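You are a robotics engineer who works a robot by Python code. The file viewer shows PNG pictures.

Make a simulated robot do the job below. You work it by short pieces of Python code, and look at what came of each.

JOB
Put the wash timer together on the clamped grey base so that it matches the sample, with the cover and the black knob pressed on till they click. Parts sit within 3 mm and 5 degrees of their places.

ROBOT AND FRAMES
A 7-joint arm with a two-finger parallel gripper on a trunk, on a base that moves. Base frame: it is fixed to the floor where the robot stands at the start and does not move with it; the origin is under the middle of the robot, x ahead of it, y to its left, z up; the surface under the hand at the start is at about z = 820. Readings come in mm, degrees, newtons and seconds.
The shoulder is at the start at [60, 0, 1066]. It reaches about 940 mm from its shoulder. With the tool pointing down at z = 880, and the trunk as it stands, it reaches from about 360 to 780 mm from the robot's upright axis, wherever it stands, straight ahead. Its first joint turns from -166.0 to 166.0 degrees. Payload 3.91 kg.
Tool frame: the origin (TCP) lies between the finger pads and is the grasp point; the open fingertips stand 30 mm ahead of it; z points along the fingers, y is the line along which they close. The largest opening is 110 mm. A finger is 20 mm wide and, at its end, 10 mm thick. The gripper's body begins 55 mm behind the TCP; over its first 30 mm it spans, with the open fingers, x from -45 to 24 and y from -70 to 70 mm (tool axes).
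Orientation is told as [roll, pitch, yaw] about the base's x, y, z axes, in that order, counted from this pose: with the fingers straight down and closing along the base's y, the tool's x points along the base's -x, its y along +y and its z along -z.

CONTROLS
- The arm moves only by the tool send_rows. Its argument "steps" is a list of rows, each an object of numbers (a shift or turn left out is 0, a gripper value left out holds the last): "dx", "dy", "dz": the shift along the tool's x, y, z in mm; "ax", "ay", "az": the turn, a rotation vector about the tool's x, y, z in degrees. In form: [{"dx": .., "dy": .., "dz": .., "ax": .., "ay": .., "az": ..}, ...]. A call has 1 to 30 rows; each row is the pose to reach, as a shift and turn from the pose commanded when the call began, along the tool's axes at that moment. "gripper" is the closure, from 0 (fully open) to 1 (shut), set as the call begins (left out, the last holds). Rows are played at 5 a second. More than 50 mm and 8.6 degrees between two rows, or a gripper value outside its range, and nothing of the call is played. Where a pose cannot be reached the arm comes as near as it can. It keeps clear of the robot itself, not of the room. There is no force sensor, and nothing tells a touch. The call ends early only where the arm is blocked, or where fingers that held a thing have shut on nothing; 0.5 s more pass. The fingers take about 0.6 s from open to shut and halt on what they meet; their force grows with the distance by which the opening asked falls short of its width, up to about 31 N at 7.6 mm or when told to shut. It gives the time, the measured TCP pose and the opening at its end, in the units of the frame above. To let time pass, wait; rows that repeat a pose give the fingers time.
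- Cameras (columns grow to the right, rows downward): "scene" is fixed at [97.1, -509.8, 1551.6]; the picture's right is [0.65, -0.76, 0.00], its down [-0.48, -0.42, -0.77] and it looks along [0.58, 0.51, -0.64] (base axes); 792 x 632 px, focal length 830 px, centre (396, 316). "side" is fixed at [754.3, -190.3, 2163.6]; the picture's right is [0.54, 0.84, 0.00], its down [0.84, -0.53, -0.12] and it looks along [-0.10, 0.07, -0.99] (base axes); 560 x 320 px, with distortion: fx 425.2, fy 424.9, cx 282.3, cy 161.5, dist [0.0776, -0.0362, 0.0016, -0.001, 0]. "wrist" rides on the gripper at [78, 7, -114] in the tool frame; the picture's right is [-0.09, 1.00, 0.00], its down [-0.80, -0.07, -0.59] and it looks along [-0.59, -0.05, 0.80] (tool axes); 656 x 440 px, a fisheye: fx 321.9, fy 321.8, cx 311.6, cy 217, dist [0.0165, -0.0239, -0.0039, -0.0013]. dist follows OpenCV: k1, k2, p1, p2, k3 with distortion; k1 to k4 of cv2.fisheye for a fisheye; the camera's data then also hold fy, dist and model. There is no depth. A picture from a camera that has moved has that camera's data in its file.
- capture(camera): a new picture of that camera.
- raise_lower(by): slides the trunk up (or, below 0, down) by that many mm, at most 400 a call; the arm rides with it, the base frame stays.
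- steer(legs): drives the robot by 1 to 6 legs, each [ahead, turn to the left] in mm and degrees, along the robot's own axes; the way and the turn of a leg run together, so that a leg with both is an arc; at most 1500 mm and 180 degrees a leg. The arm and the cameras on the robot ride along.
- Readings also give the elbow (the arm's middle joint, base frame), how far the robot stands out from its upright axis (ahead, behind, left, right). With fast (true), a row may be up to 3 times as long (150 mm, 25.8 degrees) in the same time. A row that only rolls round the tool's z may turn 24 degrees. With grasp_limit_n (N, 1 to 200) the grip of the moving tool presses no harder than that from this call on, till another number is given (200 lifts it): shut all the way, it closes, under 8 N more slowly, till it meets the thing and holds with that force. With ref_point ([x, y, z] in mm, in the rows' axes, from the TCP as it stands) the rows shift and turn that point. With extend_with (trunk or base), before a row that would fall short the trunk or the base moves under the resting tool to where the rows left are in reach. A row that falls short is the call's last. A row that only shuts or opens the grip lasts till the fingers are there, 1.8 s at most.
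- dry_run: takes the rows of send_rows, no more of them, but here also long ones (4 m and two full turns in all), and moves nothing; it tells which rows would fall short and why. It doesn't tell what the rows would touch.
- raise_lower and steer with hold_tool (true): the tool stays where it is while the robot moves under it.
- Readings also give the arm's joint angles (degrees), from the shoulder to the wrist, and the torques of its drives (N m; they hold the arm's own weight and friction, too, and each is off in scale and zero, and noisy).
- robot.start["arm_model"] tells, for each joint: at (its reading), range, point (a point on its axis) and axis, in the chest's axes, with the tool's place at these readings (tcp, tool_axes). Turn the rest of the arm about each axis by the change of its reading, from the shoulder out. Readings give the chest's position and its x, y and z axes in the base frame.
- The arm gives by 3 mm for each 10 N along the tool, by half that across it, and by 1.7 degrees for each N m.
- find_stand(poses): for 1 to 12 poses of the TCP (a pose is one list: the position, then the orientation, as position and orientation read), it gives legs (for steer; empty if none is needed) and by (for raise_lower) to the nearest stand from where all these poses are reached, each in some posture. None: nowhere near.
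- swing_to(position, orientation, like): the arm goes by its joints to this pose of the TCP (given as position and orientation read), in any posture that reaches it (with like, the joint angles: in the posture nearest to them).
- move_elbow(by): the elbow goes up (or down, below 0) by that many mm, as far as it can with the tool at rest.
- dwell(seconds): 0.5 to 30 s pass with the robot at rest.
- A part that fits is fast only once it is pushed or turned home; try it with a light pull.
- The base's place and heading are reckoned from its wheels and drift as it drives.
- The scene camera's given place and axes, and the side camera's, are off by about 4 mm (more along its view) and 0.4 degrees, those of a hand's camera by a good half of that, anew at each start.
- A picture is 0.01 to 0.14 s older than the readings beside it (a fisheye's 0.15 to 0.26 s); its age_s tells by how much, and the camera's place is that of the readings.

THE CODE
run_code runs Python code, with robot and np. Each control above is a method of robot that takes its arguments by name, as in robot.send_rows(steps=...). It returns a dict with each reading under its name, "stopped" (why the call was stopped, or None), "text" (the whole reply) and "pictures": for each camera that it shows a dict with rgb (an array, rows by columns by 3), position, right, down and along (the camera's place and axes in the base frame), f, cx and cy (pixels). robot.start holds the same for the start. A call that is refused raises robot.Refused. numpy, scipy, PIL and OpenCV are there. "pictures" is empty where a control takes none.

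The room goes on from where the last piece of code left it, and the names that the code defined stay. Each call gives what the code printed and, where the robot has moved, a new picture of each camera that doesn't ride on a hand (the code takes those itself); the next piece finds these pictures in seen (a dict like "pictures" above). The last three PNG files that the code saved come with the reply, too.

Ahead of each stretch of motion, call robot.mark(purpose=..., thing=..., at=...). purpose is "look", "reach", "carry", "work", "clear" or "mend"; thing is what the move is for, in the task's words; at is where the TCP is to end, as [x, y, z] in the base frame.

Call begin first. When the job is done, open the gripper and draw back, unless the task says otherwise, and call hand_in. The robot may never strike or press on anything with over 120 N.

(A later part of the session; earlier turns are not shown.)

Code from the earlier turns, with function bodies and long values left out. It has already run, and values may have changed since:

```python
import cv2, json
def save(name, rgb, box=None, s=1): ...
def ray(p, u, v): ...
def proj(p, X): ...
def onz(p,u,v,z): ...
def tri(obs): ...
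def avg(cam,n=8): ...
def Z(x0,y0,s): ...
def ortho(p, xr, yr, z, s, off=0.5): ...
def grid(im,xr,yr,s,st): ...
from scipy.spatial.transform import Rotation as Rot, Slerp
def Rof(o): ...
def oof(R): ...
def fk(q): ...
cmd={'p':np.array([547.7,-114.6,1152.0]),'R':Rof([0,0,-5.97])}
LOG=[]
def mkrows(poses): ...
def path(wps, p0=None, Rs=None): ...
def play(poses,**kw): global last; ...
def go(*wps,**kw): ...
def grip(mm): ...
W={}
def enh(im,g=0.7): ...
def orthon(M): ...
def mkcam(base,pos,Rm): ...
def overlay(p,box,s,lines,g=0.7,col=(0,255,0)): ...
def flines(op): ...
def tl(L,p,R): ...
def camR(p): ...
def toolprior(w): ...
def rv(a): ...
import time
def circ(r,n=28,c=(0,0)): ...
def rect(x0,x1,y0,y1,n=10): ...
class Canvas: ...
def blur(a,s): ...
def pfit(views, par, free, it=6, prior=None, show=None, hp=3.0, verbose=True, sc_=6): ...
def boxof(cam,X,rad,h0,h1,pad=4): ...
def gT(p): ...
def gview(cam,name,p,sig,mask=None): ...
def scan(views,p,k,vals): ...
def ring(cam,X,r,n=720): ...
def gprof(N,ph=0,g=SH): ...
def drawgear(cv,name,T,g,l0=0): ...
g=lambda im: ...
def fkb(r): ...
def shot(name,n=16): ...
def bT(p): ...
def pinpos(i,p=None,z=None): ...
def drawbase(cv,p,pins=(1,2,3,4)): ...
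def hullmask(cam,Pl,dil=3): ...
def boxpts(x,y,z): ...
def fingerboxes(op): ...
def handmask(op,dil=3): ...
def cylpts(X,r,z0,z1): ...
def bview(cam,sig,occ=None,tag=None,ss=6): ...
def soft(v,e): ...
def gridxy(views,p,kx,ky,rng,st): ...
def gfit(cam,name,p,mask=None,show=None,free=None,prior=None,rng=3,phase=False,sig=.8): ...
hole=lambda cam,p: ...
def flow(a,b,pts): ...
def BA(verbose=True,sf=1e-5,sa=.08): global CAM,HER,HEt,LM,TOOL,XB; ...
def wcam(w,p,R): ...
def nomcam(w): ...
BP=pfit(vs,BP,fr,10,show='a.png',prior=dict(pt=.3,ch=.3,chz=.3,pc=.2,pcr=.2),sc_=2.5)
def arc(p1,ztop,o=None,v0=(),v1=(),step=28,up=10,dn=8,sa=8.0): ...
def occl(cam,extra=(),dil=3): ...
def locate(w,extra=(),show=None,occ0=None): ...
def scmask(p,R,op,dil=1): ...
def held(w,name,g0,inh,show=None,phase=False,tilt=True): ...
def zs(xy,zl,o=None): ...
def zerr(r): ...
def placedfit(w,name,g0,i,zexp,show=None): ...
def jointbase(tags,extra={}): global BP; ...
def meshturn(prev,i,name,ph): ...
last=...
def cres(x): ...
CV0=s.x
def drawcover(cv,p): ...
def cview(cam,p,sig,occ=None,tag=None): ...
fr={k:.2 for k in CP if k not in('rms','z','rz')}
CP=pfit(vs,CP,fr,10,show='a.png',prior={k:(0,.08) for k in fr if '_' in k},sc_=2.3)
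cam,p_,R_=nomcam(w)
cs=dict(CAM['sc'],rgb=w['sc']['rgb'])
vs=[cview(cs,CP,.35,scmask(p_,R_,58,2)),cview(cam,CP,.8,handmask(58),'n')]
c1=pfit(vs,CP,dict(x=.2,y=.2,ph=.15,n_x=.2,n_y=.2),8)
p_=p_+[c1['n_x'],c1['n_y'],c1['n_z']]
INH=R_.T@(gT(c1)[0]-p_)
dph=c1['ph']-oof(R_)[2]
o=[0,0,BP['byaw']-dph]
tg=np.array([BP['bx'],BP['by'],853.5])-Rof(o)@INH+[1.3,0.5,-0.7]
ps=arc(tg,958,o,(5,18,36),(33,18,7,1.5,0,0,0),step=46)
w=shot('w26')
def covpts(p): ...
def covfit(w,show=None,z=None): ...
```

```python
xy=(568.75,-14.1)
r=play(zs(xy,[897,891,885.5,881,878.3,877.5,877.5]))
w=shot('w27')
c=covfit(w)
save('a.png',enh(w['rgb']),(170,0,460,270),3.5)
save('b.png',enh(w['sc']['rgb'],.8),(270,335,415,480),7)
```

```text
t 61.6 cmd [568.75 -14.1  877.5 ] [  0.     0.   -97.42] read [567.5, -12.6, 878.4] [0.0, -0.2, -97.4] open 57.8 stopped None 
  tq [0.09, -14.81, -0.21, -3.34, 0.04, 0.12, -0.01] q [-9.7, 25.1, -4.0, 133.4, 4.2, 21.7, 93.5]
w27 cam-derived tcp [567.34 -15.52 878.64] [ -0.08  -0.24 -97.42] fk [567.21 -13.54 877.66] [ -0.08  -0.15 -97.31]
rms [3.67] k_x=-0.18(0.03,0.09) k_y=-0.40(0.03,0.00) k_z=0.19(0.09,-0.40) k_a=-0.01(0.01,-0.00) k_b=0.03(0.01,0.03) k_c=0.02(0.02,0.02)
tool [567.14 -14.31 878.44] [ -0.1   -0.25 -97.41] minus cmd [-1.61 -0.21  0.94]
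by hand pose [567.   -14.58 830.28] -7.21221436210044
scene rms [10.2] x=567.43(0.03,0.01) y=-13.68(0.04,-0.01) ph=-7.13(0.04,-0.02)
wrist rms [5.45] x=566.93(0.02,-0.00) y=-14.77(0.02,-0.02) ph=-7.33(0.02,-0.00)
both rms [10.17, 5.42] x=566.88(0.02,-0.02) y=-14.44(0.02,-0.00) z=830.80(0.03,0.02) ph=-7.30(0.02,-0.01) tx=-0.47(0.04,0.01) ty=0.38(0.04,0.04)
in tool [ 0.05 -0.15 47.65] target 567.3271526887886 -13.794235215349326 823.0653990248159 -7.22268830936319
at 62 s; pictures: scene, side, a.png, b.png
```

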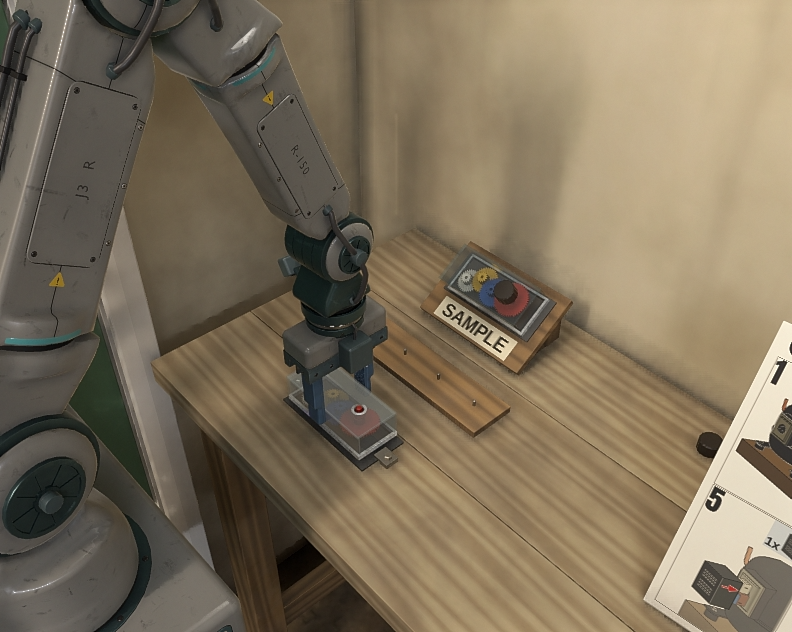

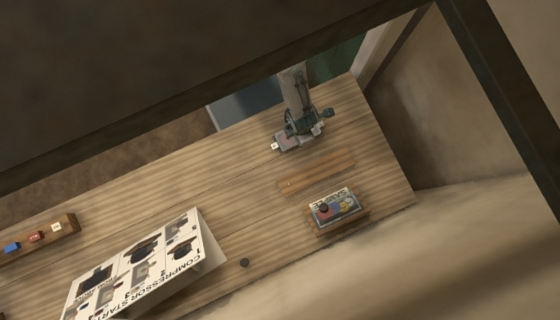

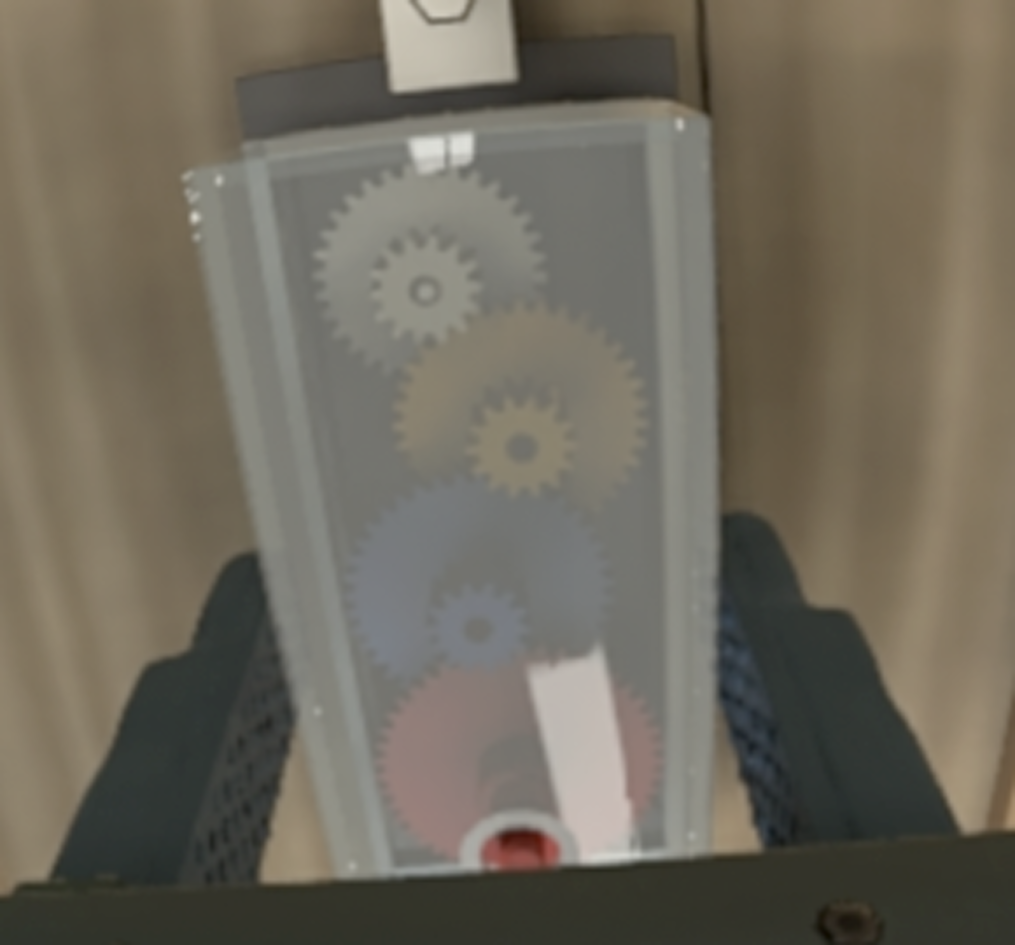

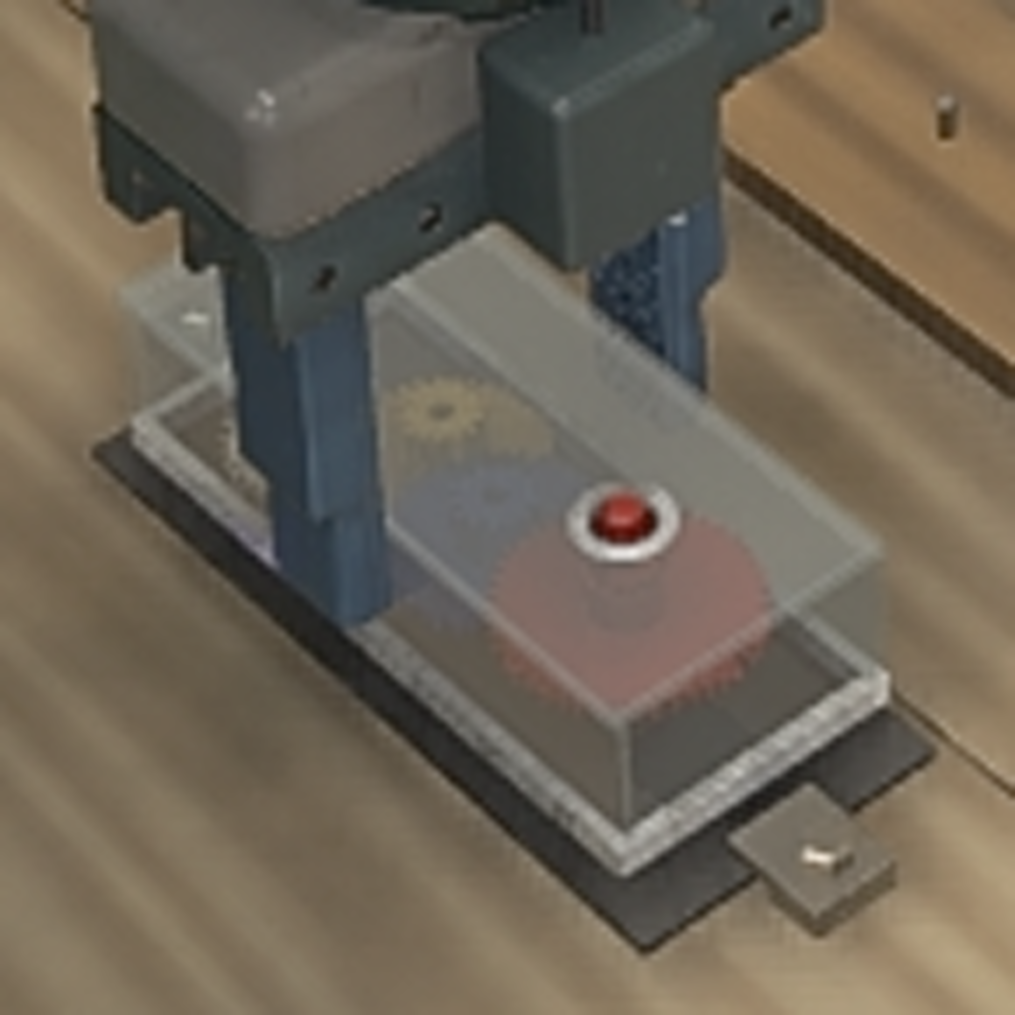

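```python
def Jz(r):
    q=np.array(r['joint angles'],float); J=[]
    for i in range(7):
        d=np.zeros(7);d[i]=.01; J.append((fk(q+d)[0]-fk(q-d)[0])/np.radians(.02)/1000)
    return np.array(J)
def force(r,r0):
    J=Jz(r)[:,2]; dt=np.array(r['joint torques'])-r0['joint torques']; return round(float(-(J@dt)/(J@J)),1)
r0=last; xy=(569.0,-13.65)
r=play(zs(xy,[875.5,873.5,871.5,869.5])); print('F',force(r,r0),fkb(r))
robot.mark(purpose='work',thing='cover',at=[567,-14,871])
r=play(zs(xy,[866,862.5,859.5,858,858])); print('F',force(r,r0),fkb(r))
w=shot('w28')
c=covfit(w)
save('a.png',enh(w['rgb']),(170,0,460,270),3.5)
save('b.png',enh(w['sc']['rgb'],.8),(270,335,415,480),7)
```

```text
t 62.7 cmd [569.   -13.65 869.5 ] [  0.     0.   -97.42] read [566.9, -13.0, 872.2] [0.0, 0.2, -97.4] open 57.8 stopped None 
  tq [-0.27, -12.59, 0.08, -3.06, 0.1, -0.48, 0.01] q [-9.1, 26.2, -3.5, 133.3, 4.7, 20.7, 93.0]
F 5.5 (array([568.01, -13.57, 870.98]), array([ -0.11,   0.11, -97.42]))
t 63.8 cmd [569.   -13.65 858.  ] [  0.     0.   -97.42] read [566.8, -13.0, 872.1] [0.1, 0.2, -97.4] open 57.8 stopped None 
  tq [-0.37, -2.49, -0.19, 0.93, 0.01, -0.96, 0.07] q [-9.1, 26.5, -3.6, 133.1, 4.8, 20.7, 92.9]
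F 33.1 (array([568.82, -14.2 , 869.67]), array([ -0.2 ,   0.07, -97.5 ]))
w28 cam-derived tcp [566.93 -13.4  870.71] [  0.05   0.06 -97.6 ] fk [568.82 -14.2  869.67] [ -0.2    0.07 -97.5 ]
rms [3.46] k_x=-0.57(0.03,0.01) k_y=-0.49(0.02,-0.01) k_z=0.55(0.07,-0.00) k_a=-0.00(0.01,0.01) k_b=-0.01(0.01,0.00) k_c=0.04(0.02,0.00)
tool [567.01 -14.04 871.37] [  0.05   0.06 -97.56] minus cmd [-1.99 -0.39 13.37]
by hand pose [567.04 -14.06 823.21] -7.368175761678884
scene rms [9.7] x=567.87(0.05,0.00) y=-13.03(0.05,0.00) ph=-7.26(0.06,0.00)
wrist rms [6.56] x=567.05(0.02,0.00) y=-14.03(0.02,0.00) ph=-7.47(0.02,-0.01)
both rms [9.89, 6.48] x=567.06(0.03,0.01) y=-13.67(0.02,0.01) z=824.05(0.04,-0.00) ph=-7.37(0.02,0.01) tx=-0.04(0.04,0.02) ty=0.16(0.05,-0.01)
in tool [ 0.32 -0.04 47.33] target 567.3271526887886 -13.794235215349326 823.0653990248159 -7.22268830936319
at 64 s; pictures: scene, side, a.png, b.png
```

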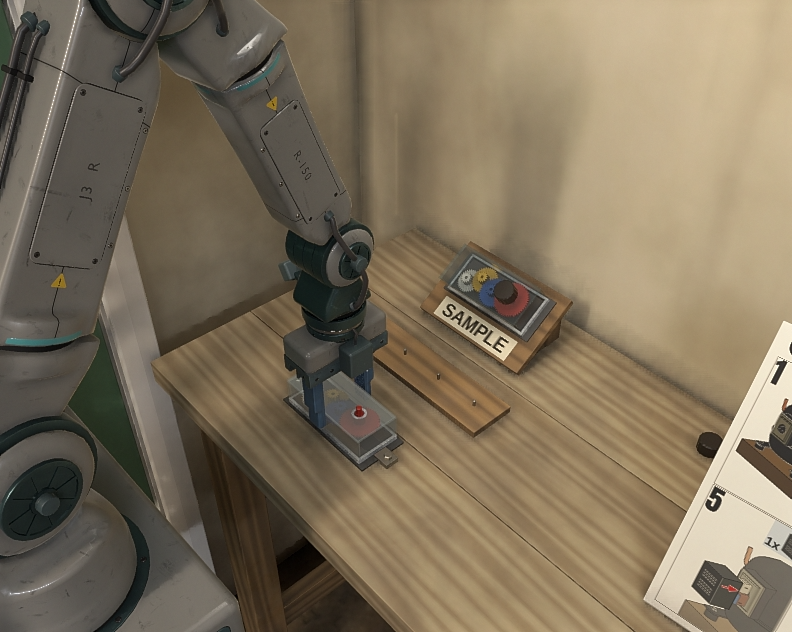

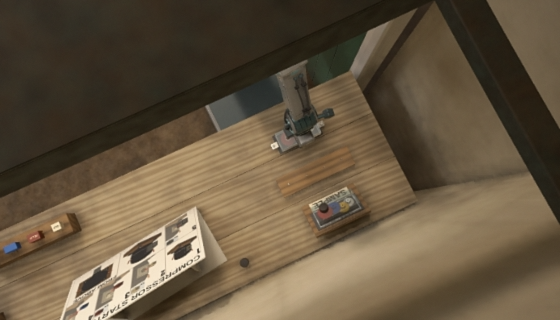

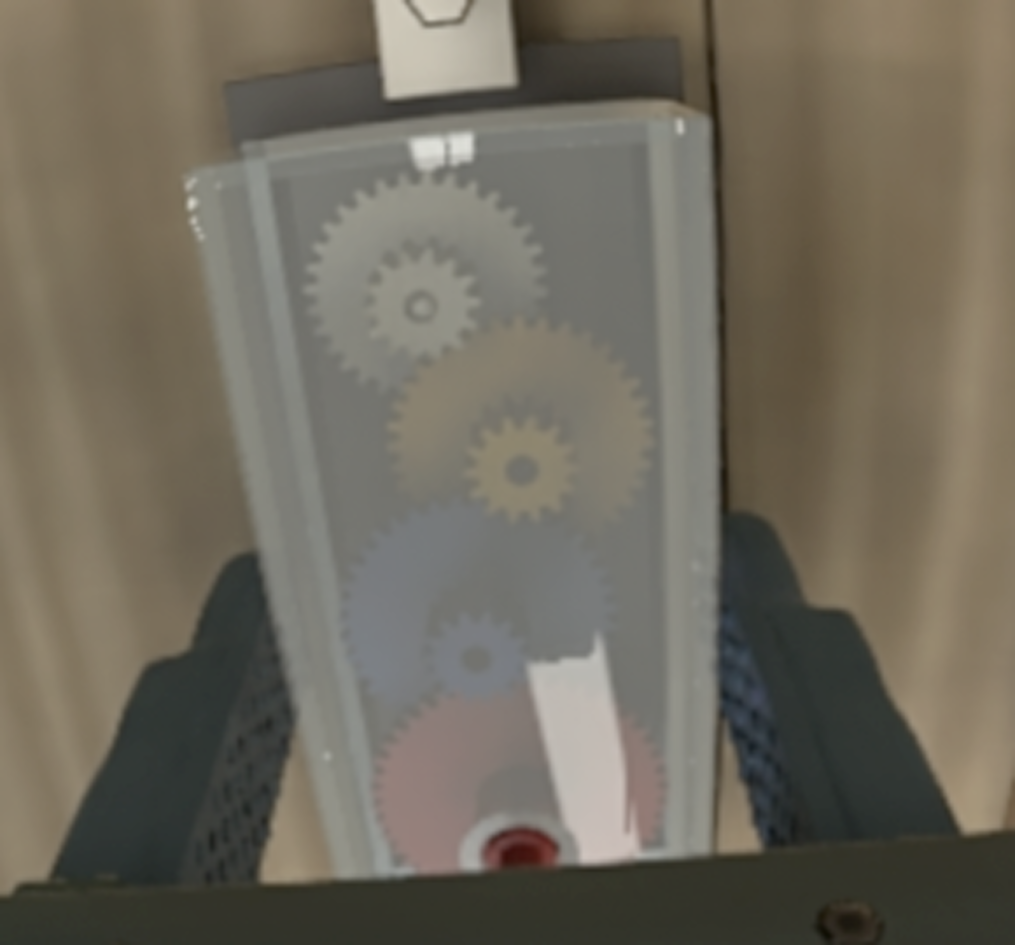

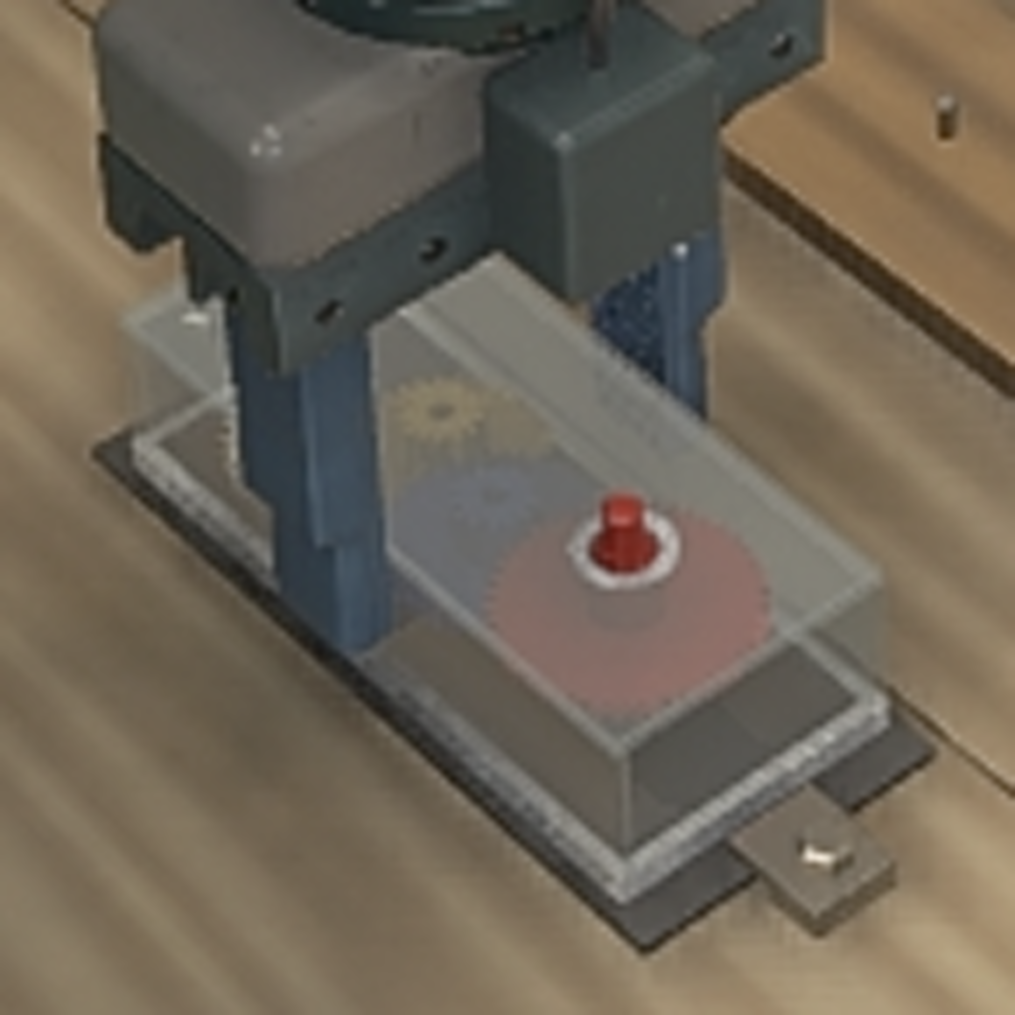

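```python
r=play(zs((568.7,-13.65),[865,871,874,874.8,874.8])); print('F',force(r,r0),fkb(r))
w=shot('w29')
c=covfit(w)
pts_=[(270+625/7,335+552/7),(270+625/7,335+885/7),(270+875/7,335+715/7),(270+140/7,335+455/7)]
print('cover shift px',flow(W['w28']['sc']['rgb'],w['sc']['rgb'],pts_))
print('hand shift px',flow(W['w28']['sc']['rgb'],w['sc']['rgb'],[(270+432/7,335+248/7),(270+328/7,335+310/7)]))
save('b.png',enh(w['sc']['rgb'],.8),(270,335,415,480),7)
```

```text
t 64.9 cmd [568.7  -13.65 874.8 ] [  0.     0.   -97.42] read [567.0, -12.4, 876.8] [0.0, -0.2, -97.4] open 57.8 stopped None 
  tq [-0.21, -14.2, -0.52, -3.49, -0.02, 0.1, 0.02] q [-9.9, 25.5, -4.2, 133.4, 4.6, 21.3, 93.3]
F 1.2 (array([567.37, -13.37, 875.2 ]), array([ -0.06,  -0.14, -97.46]))
w29 cam-derived tcp [566.78 -14.49 875.05] [  0.02  -0.11 -97.41] fk [567.37 -13.37 875.2 ] [ -0.06  -0.14 -97.46]
rms [3.14] k_x=0.78(0.02,-0.00) k_y=-0.45(0.02,0.02) k_z=0.07(0.06,-0.00) k_a=0.01(0.01,-0.01) k_b=0.01(0.01,0.00) k_c=-0.00(0.02,-0.02)
tool [567.81 -13.85 875.74] [  0.01  -0.1  -97.41] minus cmd [-0.89 -0.2   0.94]
by hand pose [567.78 -14.01 827.58] -7.219650713974048
scene rms [10.31] x=567.70(0.04,0.00) y=-12.94(0.04,-0.00) ph=-7.14(0.05,-0.00)
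wrist rms [6.23] x=567.77(0.02,-0.00) y=-13.90(0.02,0.02) ph=-7.31(0.02,0.01)
both rms [10.66, 6.21] x=567.62(0.02,0.01) y=-13.60(0.02,0.01) z=828.04(0.04,0.01) ph=-7.33(0.02,0.02) tx=-0.15(0.04,0.00) ty=0.33(0.05,-0.00)
in tool [ 0.31 -0.23 47.7 ] target 567.3271526887886 -13.794235215349326 823.0653990248159 -7.22268830936319
cover shift px [[-0.26 -2.64]
 [-0.72 -1.89]
 [-0.38 -1.95]
 [-0.22 -1.59]]
hand shift px [[-0.7  -2.96]
 [-0.55 -3.09]]
at 65 s; pictures: scene, side, b.png
```

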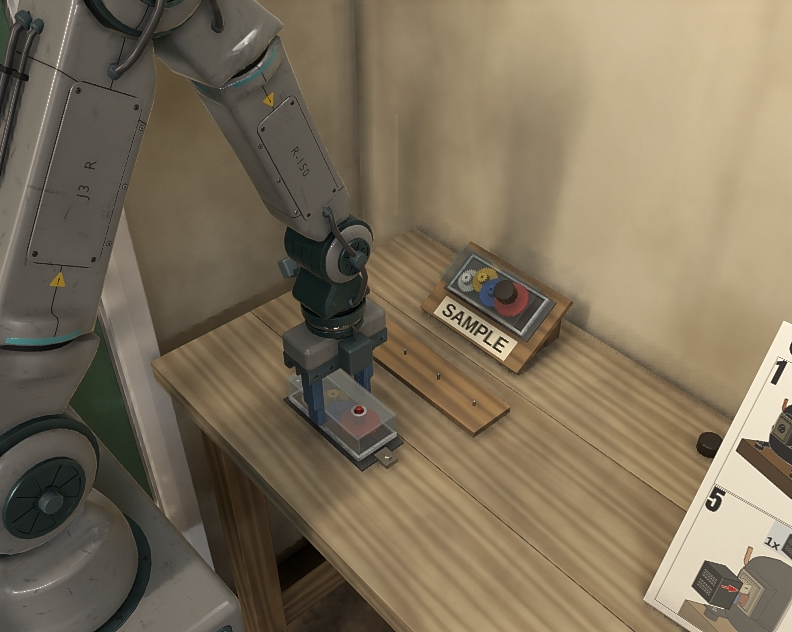

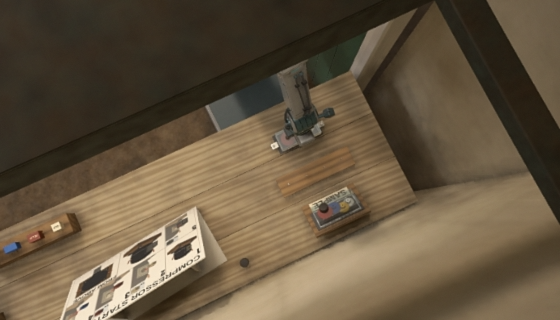

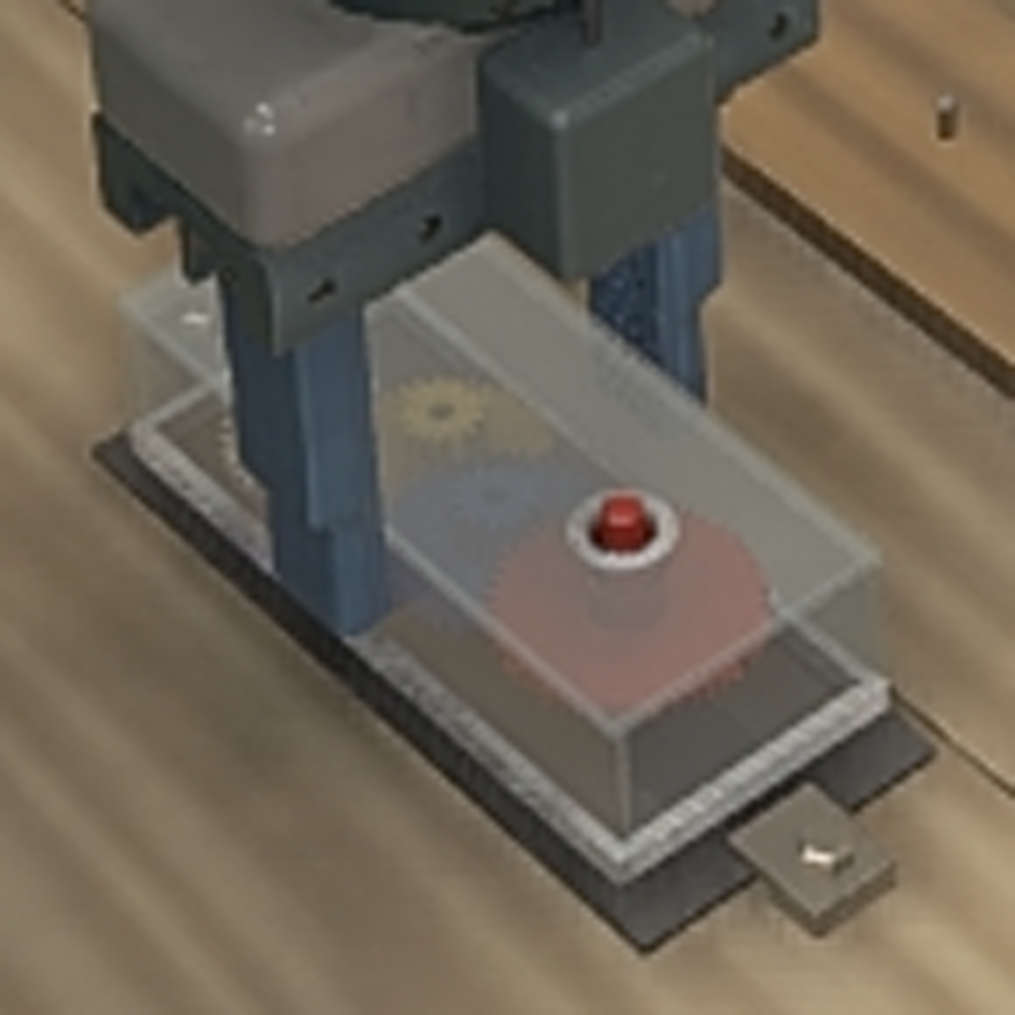

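```python
def J6(r):
    q=np.array(r['joint angles'],float); J=[]; Rc=rv([0,0,-5.97])
    for i in range(7):
        d=np.zeros(7);d[i]=.01; a=fk(q+d);b=fk(q-d)
        J.append(np.r_[Rc@(a[0]-b[0])/1000,Rc@Rot.from_matrix(orthon(a[1])@orthon(b[1]).T).as_rotvec()]/np.radians(.02))
    return np.array(J)
def wrench(r,r0):
    J=J6(r); dt=np.array(r['joint torques'])-r0['joint torques']; s=np.array([.4,.6,.4,.3,.1,.15,.03])
    return np.linalg.lstsq(J/s[:,None],-dt/s,rcond=None)[0]
for L in LOG[-3:]: print(L[0],L[2]['position'],wrench(L[2],r0))
print(J6(LOG[-2][2])); print(LOG[-2][2]['text'])
# sample: plate pose and cover height
n_=np.cross(LM['lab3']-LM['lab2'],LM['lab1']-LM['lab2']); n_/=np.linalg.norm(n_); print(n_)
ey=LM['lab2']-LM['lab3']; ey/=np.linalg.norm(ey); Rs=orthon(np.stack([np.cross(ey,n_),ey,n_],1))
o_s=np.mean([LM[k]-Rs@[BP['u%d'%i],BP['v%d'%i],zz-BP['bz']] for k,i,zz in(('sW',1,843.4),('sY',2,848.3),('sB',3,853.2))],0); print(o_s)
def sview(cam,sig,occ,tag,o_s,Rs):
    f=lambda P:P@Rs.T+o_s
    m=hullmask(cam,[f(np.r_[np.c_[rect(-32,32,-76,76),np.zeros(40)],np.c_[rect(-29,29,-67,67),np.full(40,36)]])],4)
    m&=~hullmask(cam,[f(cylpts(np.array([BP['u%d'%i],BP['v%d'%i],5.3+5*i]),r_,-3,0)) for i,r_ in((1,17),(2,19),(3,21),(4,24))]+[f(cylpts(np.array([0,-35,0]),16,36,58))],2)
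    if occ is not None: m&=~occ
    if cam.get('model')=='fisheye': vv,uu=np.mgrid[:440,:656]; m&=np.hypot(uu-311.6,vv-217)<340
    ys,xs=np.nonzero(m); box=(xs.min(),ys.min(),xs.max()+1,ys.max()+1)
    def draw(p):
        c=cam if not tag else mkcam(cam,cam['position']+[p.get(tag+k,0) for k in('_x','_y','_z')],camR(cam))
        Rm=Rs@rv([p['ra'],p['rb'],p['rc']]); om=o_s+Rs@[p['ox'],p['oy'],p['oz']]
        c=mkcam(c,Rm.T@(c['position']-om),Rm.T@camR(c))
        cv=Canvas(c,box,6); cv.prism(rect(-BP['hw'],BP['hw'],-BP['hl'],BP['hl'],16),-p['pt'],0,(np.zeros(3),np.eye(3)),24,48); B_=cv.L.copy()
        drawcover(cv,dict(CP,x=0,y=0,z=p['dz'],ph=0)); cv.L=np.where(cv.L<4,cv.L+B_,cv.L).astype(np.uint8); return cv
    return dict(rgb=cam['rgb'],box=box,sig=sig,draw=draw,mask=lambda cv:m[box[1]:box[3],box[0]:box[2]],keys=lambda k:(k[-2:-1]!='_') or (tag is not None and k[:-2]==tag))
tags=['w2','w4','w9','w14','w19']
vs=[sview(CAM['sc'],.35,None,None,o_s,Rs)]+[sview(CAM[t] if t in CAM else W[t]['cam'],.8,handmask(W[t]['open']),t,o_s,Rs) for t in tags]
sp=dict(ra=0,rb=0,rc=0,ox=0,oy=0,oz=0,dz=0,pt=2.2); fr={k:.2 for k in sp}; pri={'pt':.1}
for t in tags:
    for k in 'xyz': sp[t+'_'+k]=0; fr[t+'_'+k]=.2; pri[t+'_'+k]=(0,.06)
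sp=pfit([soft(v,1.) for v in vs],sp,fr,4,prior=pri,verbose=False)
sp=pfit(vs,sp,fr,8,prior=pri,show='a.png',sc_=1.8)
```

```text
[569.   -13.65 869.5 ] [566.9, -13.0, 872.2] [-1.11 -0.92  7.84  0.13  0.38  0.02]
[569.   -13.65 858.  ] [566.8, -13.0, 872.1] [-1.61 -0.83 36.96  0.6   0.69  0.08]
[568.7  -13.65 874.8 ] [567.0, -12.4, 876.8] [-1.28 -0.29  1.55  0.36 -0.26  0.03]
[[ 0.   -0.36 -0.    0.    0.   -1.  ]
 [-0.2  -0.01 -0.36 -0.05  1.    0.  ]
 [-0.    0.41 -0.01  0.45  0.02  0.89]
 [-0.52 -0.   -0.16  0.    1.   -0.03]
 [ 0.01  0.07  0.    0.35 -0.03 -0.94]
 [-0.2   0.02  0.    0.08  1.    0.  ]
 [ 0.   -0.   -0.   -0.    0.   -1.  ]]
t: 63.8
position: [566.8, -13.0, 872.1]
orientation: [0.1, 0.2, -97.4]
opening: 57.8
joint angles: [-9.1, 26.5, -3.6, 133.1, 4.8, 20.7, 92.9]
joint torques: [-0.37, -2.49, -0.19, 0.93, 0.01, -0.96, 0.07]
elbow: [410.4, -3.6, 1387.6]
joints allow a turn about the tool's z of: [140.0, -340.0]
trunk travel left (down, up): [-511.0, 99.0]
robot x, y, heading: [149.1, -8.1, -6.0]
stands out: [474.0, 252.0, 258.0, 258.0]
chest position: [147.3, -8.2, 1066.9]
chest axes: [[0.9946, -0.104, 0.0019], [0.104, 0.9946, 0.0002], [-0.0019, 0.0, 1.0]]
[-0.56  0.07  0.83]
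[833.17 -47.59 871.67]
rms [8.73, 7.54, 7.14, 8.24, 6.7, 8.99] ra=0.13(0.03,-0.01) rb=-1.17(0.03,0.02) rc=0.01(0.01,0.00) ox=0.35(0.02,0.00) oy=0.07(0.02,-0.01) oz=-0.39(0.05,-0.04) dz=1.76(0.04,0.04) pt=2.53(0.06,-0.01) w2_x=0.00(0.03,0.01) w2_y=-0.11(0.03,-0.01) w2_z=-0.17(0.04,-0.02) w4_x=0.13(0.03,0.02) w4_y=-0.17(0.03,-0.01) w4_z=-0.17(0.03,-0.02) w9_x=0.13(0.04,-0.00) w9_y=0.01(0.04,-0.01) w9_z=0.07(0.04,0.00) w14_x=-0.35(0.03,-0.03) w14_y=-0.36(0.03,0.04) w14_z=-0.23(0.04,0.03) w19_x=0.15(0.03,0.03) w19_y=0.02(0.05,-0.01) w19_z=-0.14(0.04,-0.03)
at 65 s; pictures: none, as the robot has not moved
```

```python
pfit([vs[0],vs[2],vs[4]],sp,{},0,show='a.png',sc_=2.2)
for t in ('w28','w29'):
    ww=W[t]; ob,Rb=bT(BP); cs=dict(CAM['sc'],rgb=ww['sc']['rgb']); cl=[boxpts((-9,9),(s*70,s*92),(-2,8))@Rb.T+ob for s in(-1,1)]
    v2=[sview(cs,.35,scmask(*ww['T'],58,2)|hullmask(cs,cl,2),None,ob,Rb),sview(ww['cam'],.8,handmask(58)|hullmask(ww['cam'],cl,3),None,ob,Rb)]
    s2=pfit(v2,dict(ra=0,rb=0,rc=0,ox=0,oy=0,oz=0,dz=1 if t=='w28' else 5,pt=2.4),dict(ox=.2,oy=.2,oz=.2,dz=.2,rc=.2),8,show='b.png' if t=='w28' else None,sc_=2.2)
for i in range(6): pfit(vs[i:i+1],sp,dict(dz=.2),6)
```

```text
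rms [7.87, 5.5] ox=-0.15(0.01,-0.00) oy=-0.02(0.02,0.00) oz=0.54(0.07,0.04) dz=0.38(0.08,-0.04) rc=-0.06(0.02,-0.00)
rms [8.84, 4.85] ox=0.44(0.01,-0.00) oy=0.22(0.01,0.01) oz=-0.22(0.07,0.04) dz=5.11(0.07,-0.04) rc=-0.05(0.02,0.00)
rms [8.38] dz=1.16(0.05,-0.02)
rms [7.51] dz=2.07(0.07,0.00)
rms [7.11] dz=1.83(0.03,0.01)
rms [8.24] dz=1.76(0.08,-0.02)
rms [6.71] dz=1.75(0.02,-0.01)
rms [8.91] dz=2.43(0.09,0.09)
at 65 s; pictures: a.png, b.png
```

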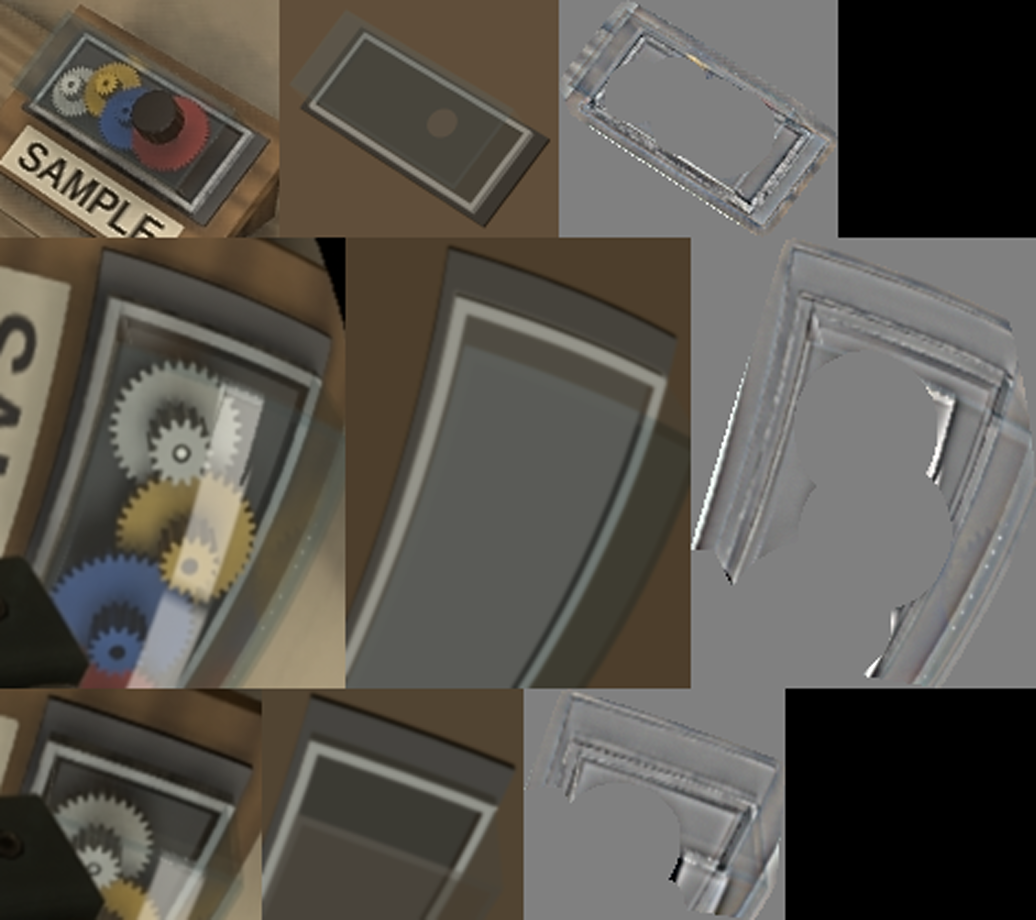

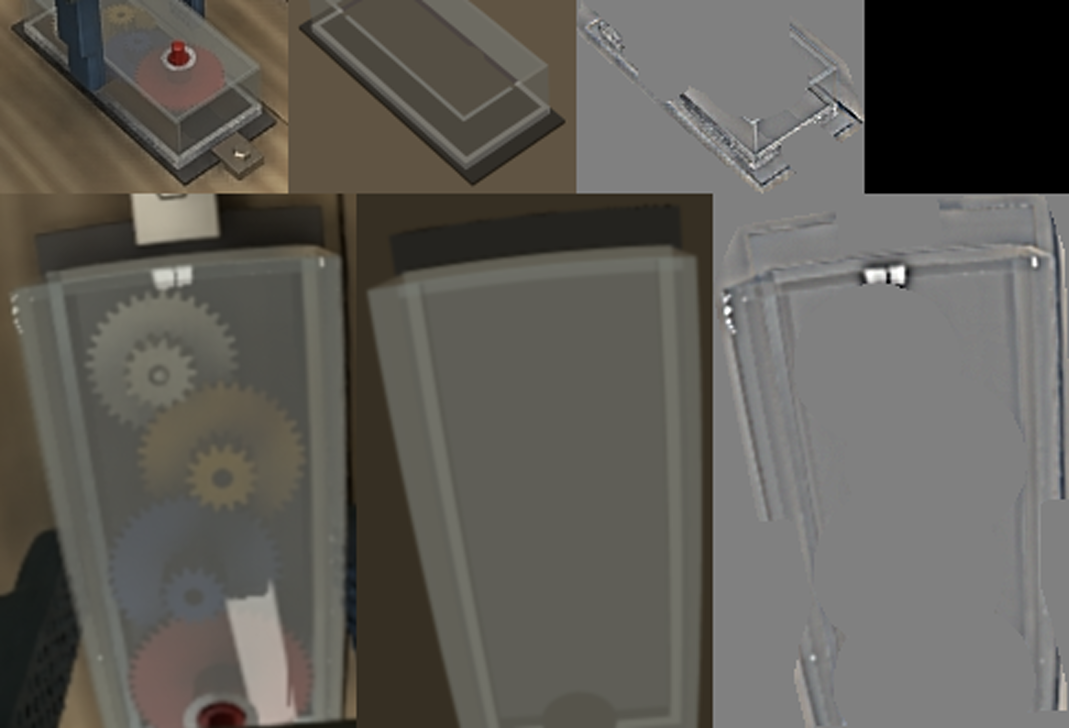

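```python
robot.mark(purpose='mend',thing='cover',at=[567,-14,871])
hp_=[(270+432/7,335+248/7),(270+328/7,335+310/7)]
def probe(tag):
    time.sleep(.3); s_=avg('scene',3); W[tag]={'sc':s_}
    print('  wrench',wrench(last,r0),'fk z %.2f'%fkb(last)[0][2],'ring px',flow(W['w28']['sc']['rgb'],s_['rgb'],pts_[:2])[:,1],'hand mm',-flow(W['w28']['sc']['rgb'],s_['rgb'],hp_)[:,1]/0.72)
xy=(568.6,-13.6)
r=play(zs(xy,[881,886,886,880,875.5,873,871.5,871])); probe('p1')
r=play(zs(xy,[868.5])); probe('p2')
robot.mark(purpose='work',thing='cover',at=[567,-14,871])
r=play(zs(xy,[865])); probe('p3')
r=play(zs(xy,[860,855.5,852,851,851])); probe('p4')
```

```text
t 66.6 cmd [568.6 -13.6 871. ] [  0.     0.   -97.42] read [566.4, -12.5, 873.0] [0.0, -0.1, -97.4] open 57.8 stopped None 
  tq [0.28, -13.88, 0.56, -2.99, 0.18, 0.11, -0.05] q [-10.0, 26.0, -4.2, 133.4, 4.9, 20.8, 93.1]
  wrench [-0.18 -0.26  2.92 -0.53  0.02 -0.04] fk z 872.07 ring px [-0.64 -0.41] hand mm [1.25 1.28]
t 67.0 cmd [568.6 -13.6 868.5] [  0.     0.   -97.42] read [567.7, -13.8, 871.4] [0.0, 0.0, -97.4] open 57.8 stopped None 
  tq [0.8, -11.98, 0.45, -3.18, 0.16, -0.43, -0.18] q [-9.6, 26.1, -4.0, 133.4, 5.0, 20.6, 92.7]
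  wrench [-2.45  1.31  9.78 -1.13  0.12 -0.17] fk z 871.41 ring px [-0.   -0.03] hand mm [0.07 0.09]
t 67.5 cmd [568.6 -13.6 865. ] [  0.     0.   -97.42] read [567.6, -13.8, 871.4] [0.0, 0.0, -97.4] open 57.8 stopped None 
  tq [0.25, -7.92, 1.25, -1.37, 0.24, -0.35, -0.09] q [-9.5, 26.3, -4.0, 133.3, 5.1, 20.6, 92.7]
  wrench [-2.47 -0.74 20.89 -0.73  0.03 -0.08] fk z 870.43 ring px [-0.02  0.  ] hand mm [0.06 0.14]
t 68.6 cmd [568.6 -13.6 851. ] [  0.     0.   -97.42] read [567.2, -13.1, 866.8] [0.2, -0.1, -97.3] open 57.8 stopped None 
  tq [-0.95, -1.18, 0.99, 0.89, 0.36, -1.36, 0.11] q [-9.8, 27.3, -4.1, 133.1, 5.1, 19.8, 92.6]
  wrench [-2.17 -2.79 42.09  0.15  1.07  0.12] fk z 864.72 ring px [-0.    0.01] hand mm [-4.25 -4.57]
at 69 s; pictures: scene, side
```

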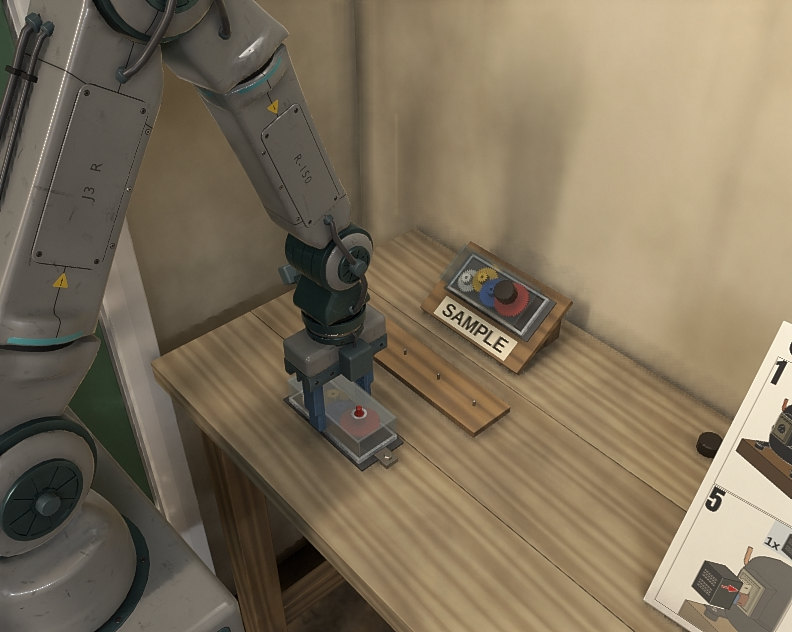

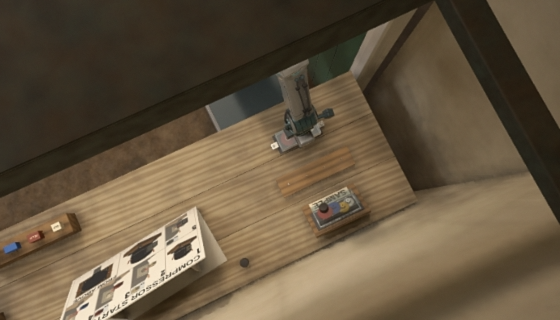

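```python
r=play(zs(xy,[857,862,865,866.5,867.3,867.7,867.7])); probe('p5')
```

```text
t 70.1 cmd [568.6 -13.6 867.7] [  0.     0.   -97.42] read [567.1, -13.1, 866.8] [0.2, -0.1, -97.3] open 57.8 stopped None 
  tq [-0.5, -16.32, -0.56, -4.17, 0.18, -0.15, 0.15] q [-9.9, 26.8, -4.2, 133.6, 5.2, 19.6, 92.4]
  wrench [-0.05 -1.06 -3.61  0.38  0.25  0.16] fk z 866.53 ring px [-0.01 -0.02] hand mm [-4.24 -4.58]
at 70 s; pictures: scene, side
```

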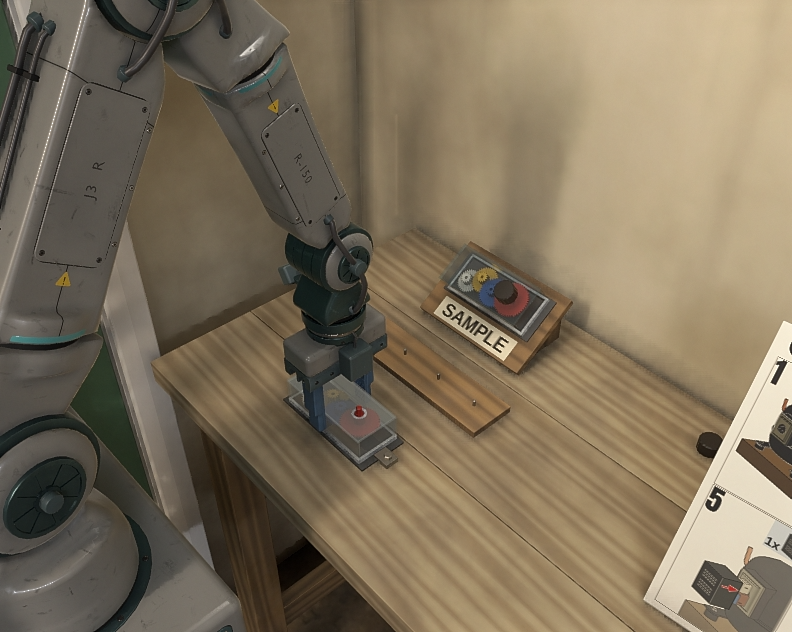

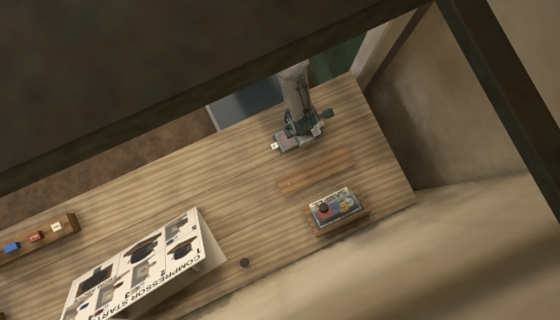

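```python
last=r=robot.dwell(seconds=0.6); print(r['position'],r['joint torques']); probe('p6')
# knob and its surroundings, no motion
s_=W['p6']['sc']; sd_=avg('side',4)
save('a.png',enh(s_['rgb'],.6),(680,415,740,475),14)
save('b.png',enh(sd_['rgb'],.8),(214,240,274,290),16)
save('c.png',enh(W['w1']['rgb'],.7),(190,225,228,260),22)
```

```text
[567.1, -13.1, 866.8] [0.65, -17.15, 0.42, -4.25, 0.36, -0.43, -0.01]
  wrench [ 1.3   0.57 -4.48 -1.14  0.9  -0.01] fk z 866.17 ring px [-0.01 -0.04] hand mm [-4.25 -4.57]
at 71 s; pictures: scene, side, a.png, b.png, c.png
```

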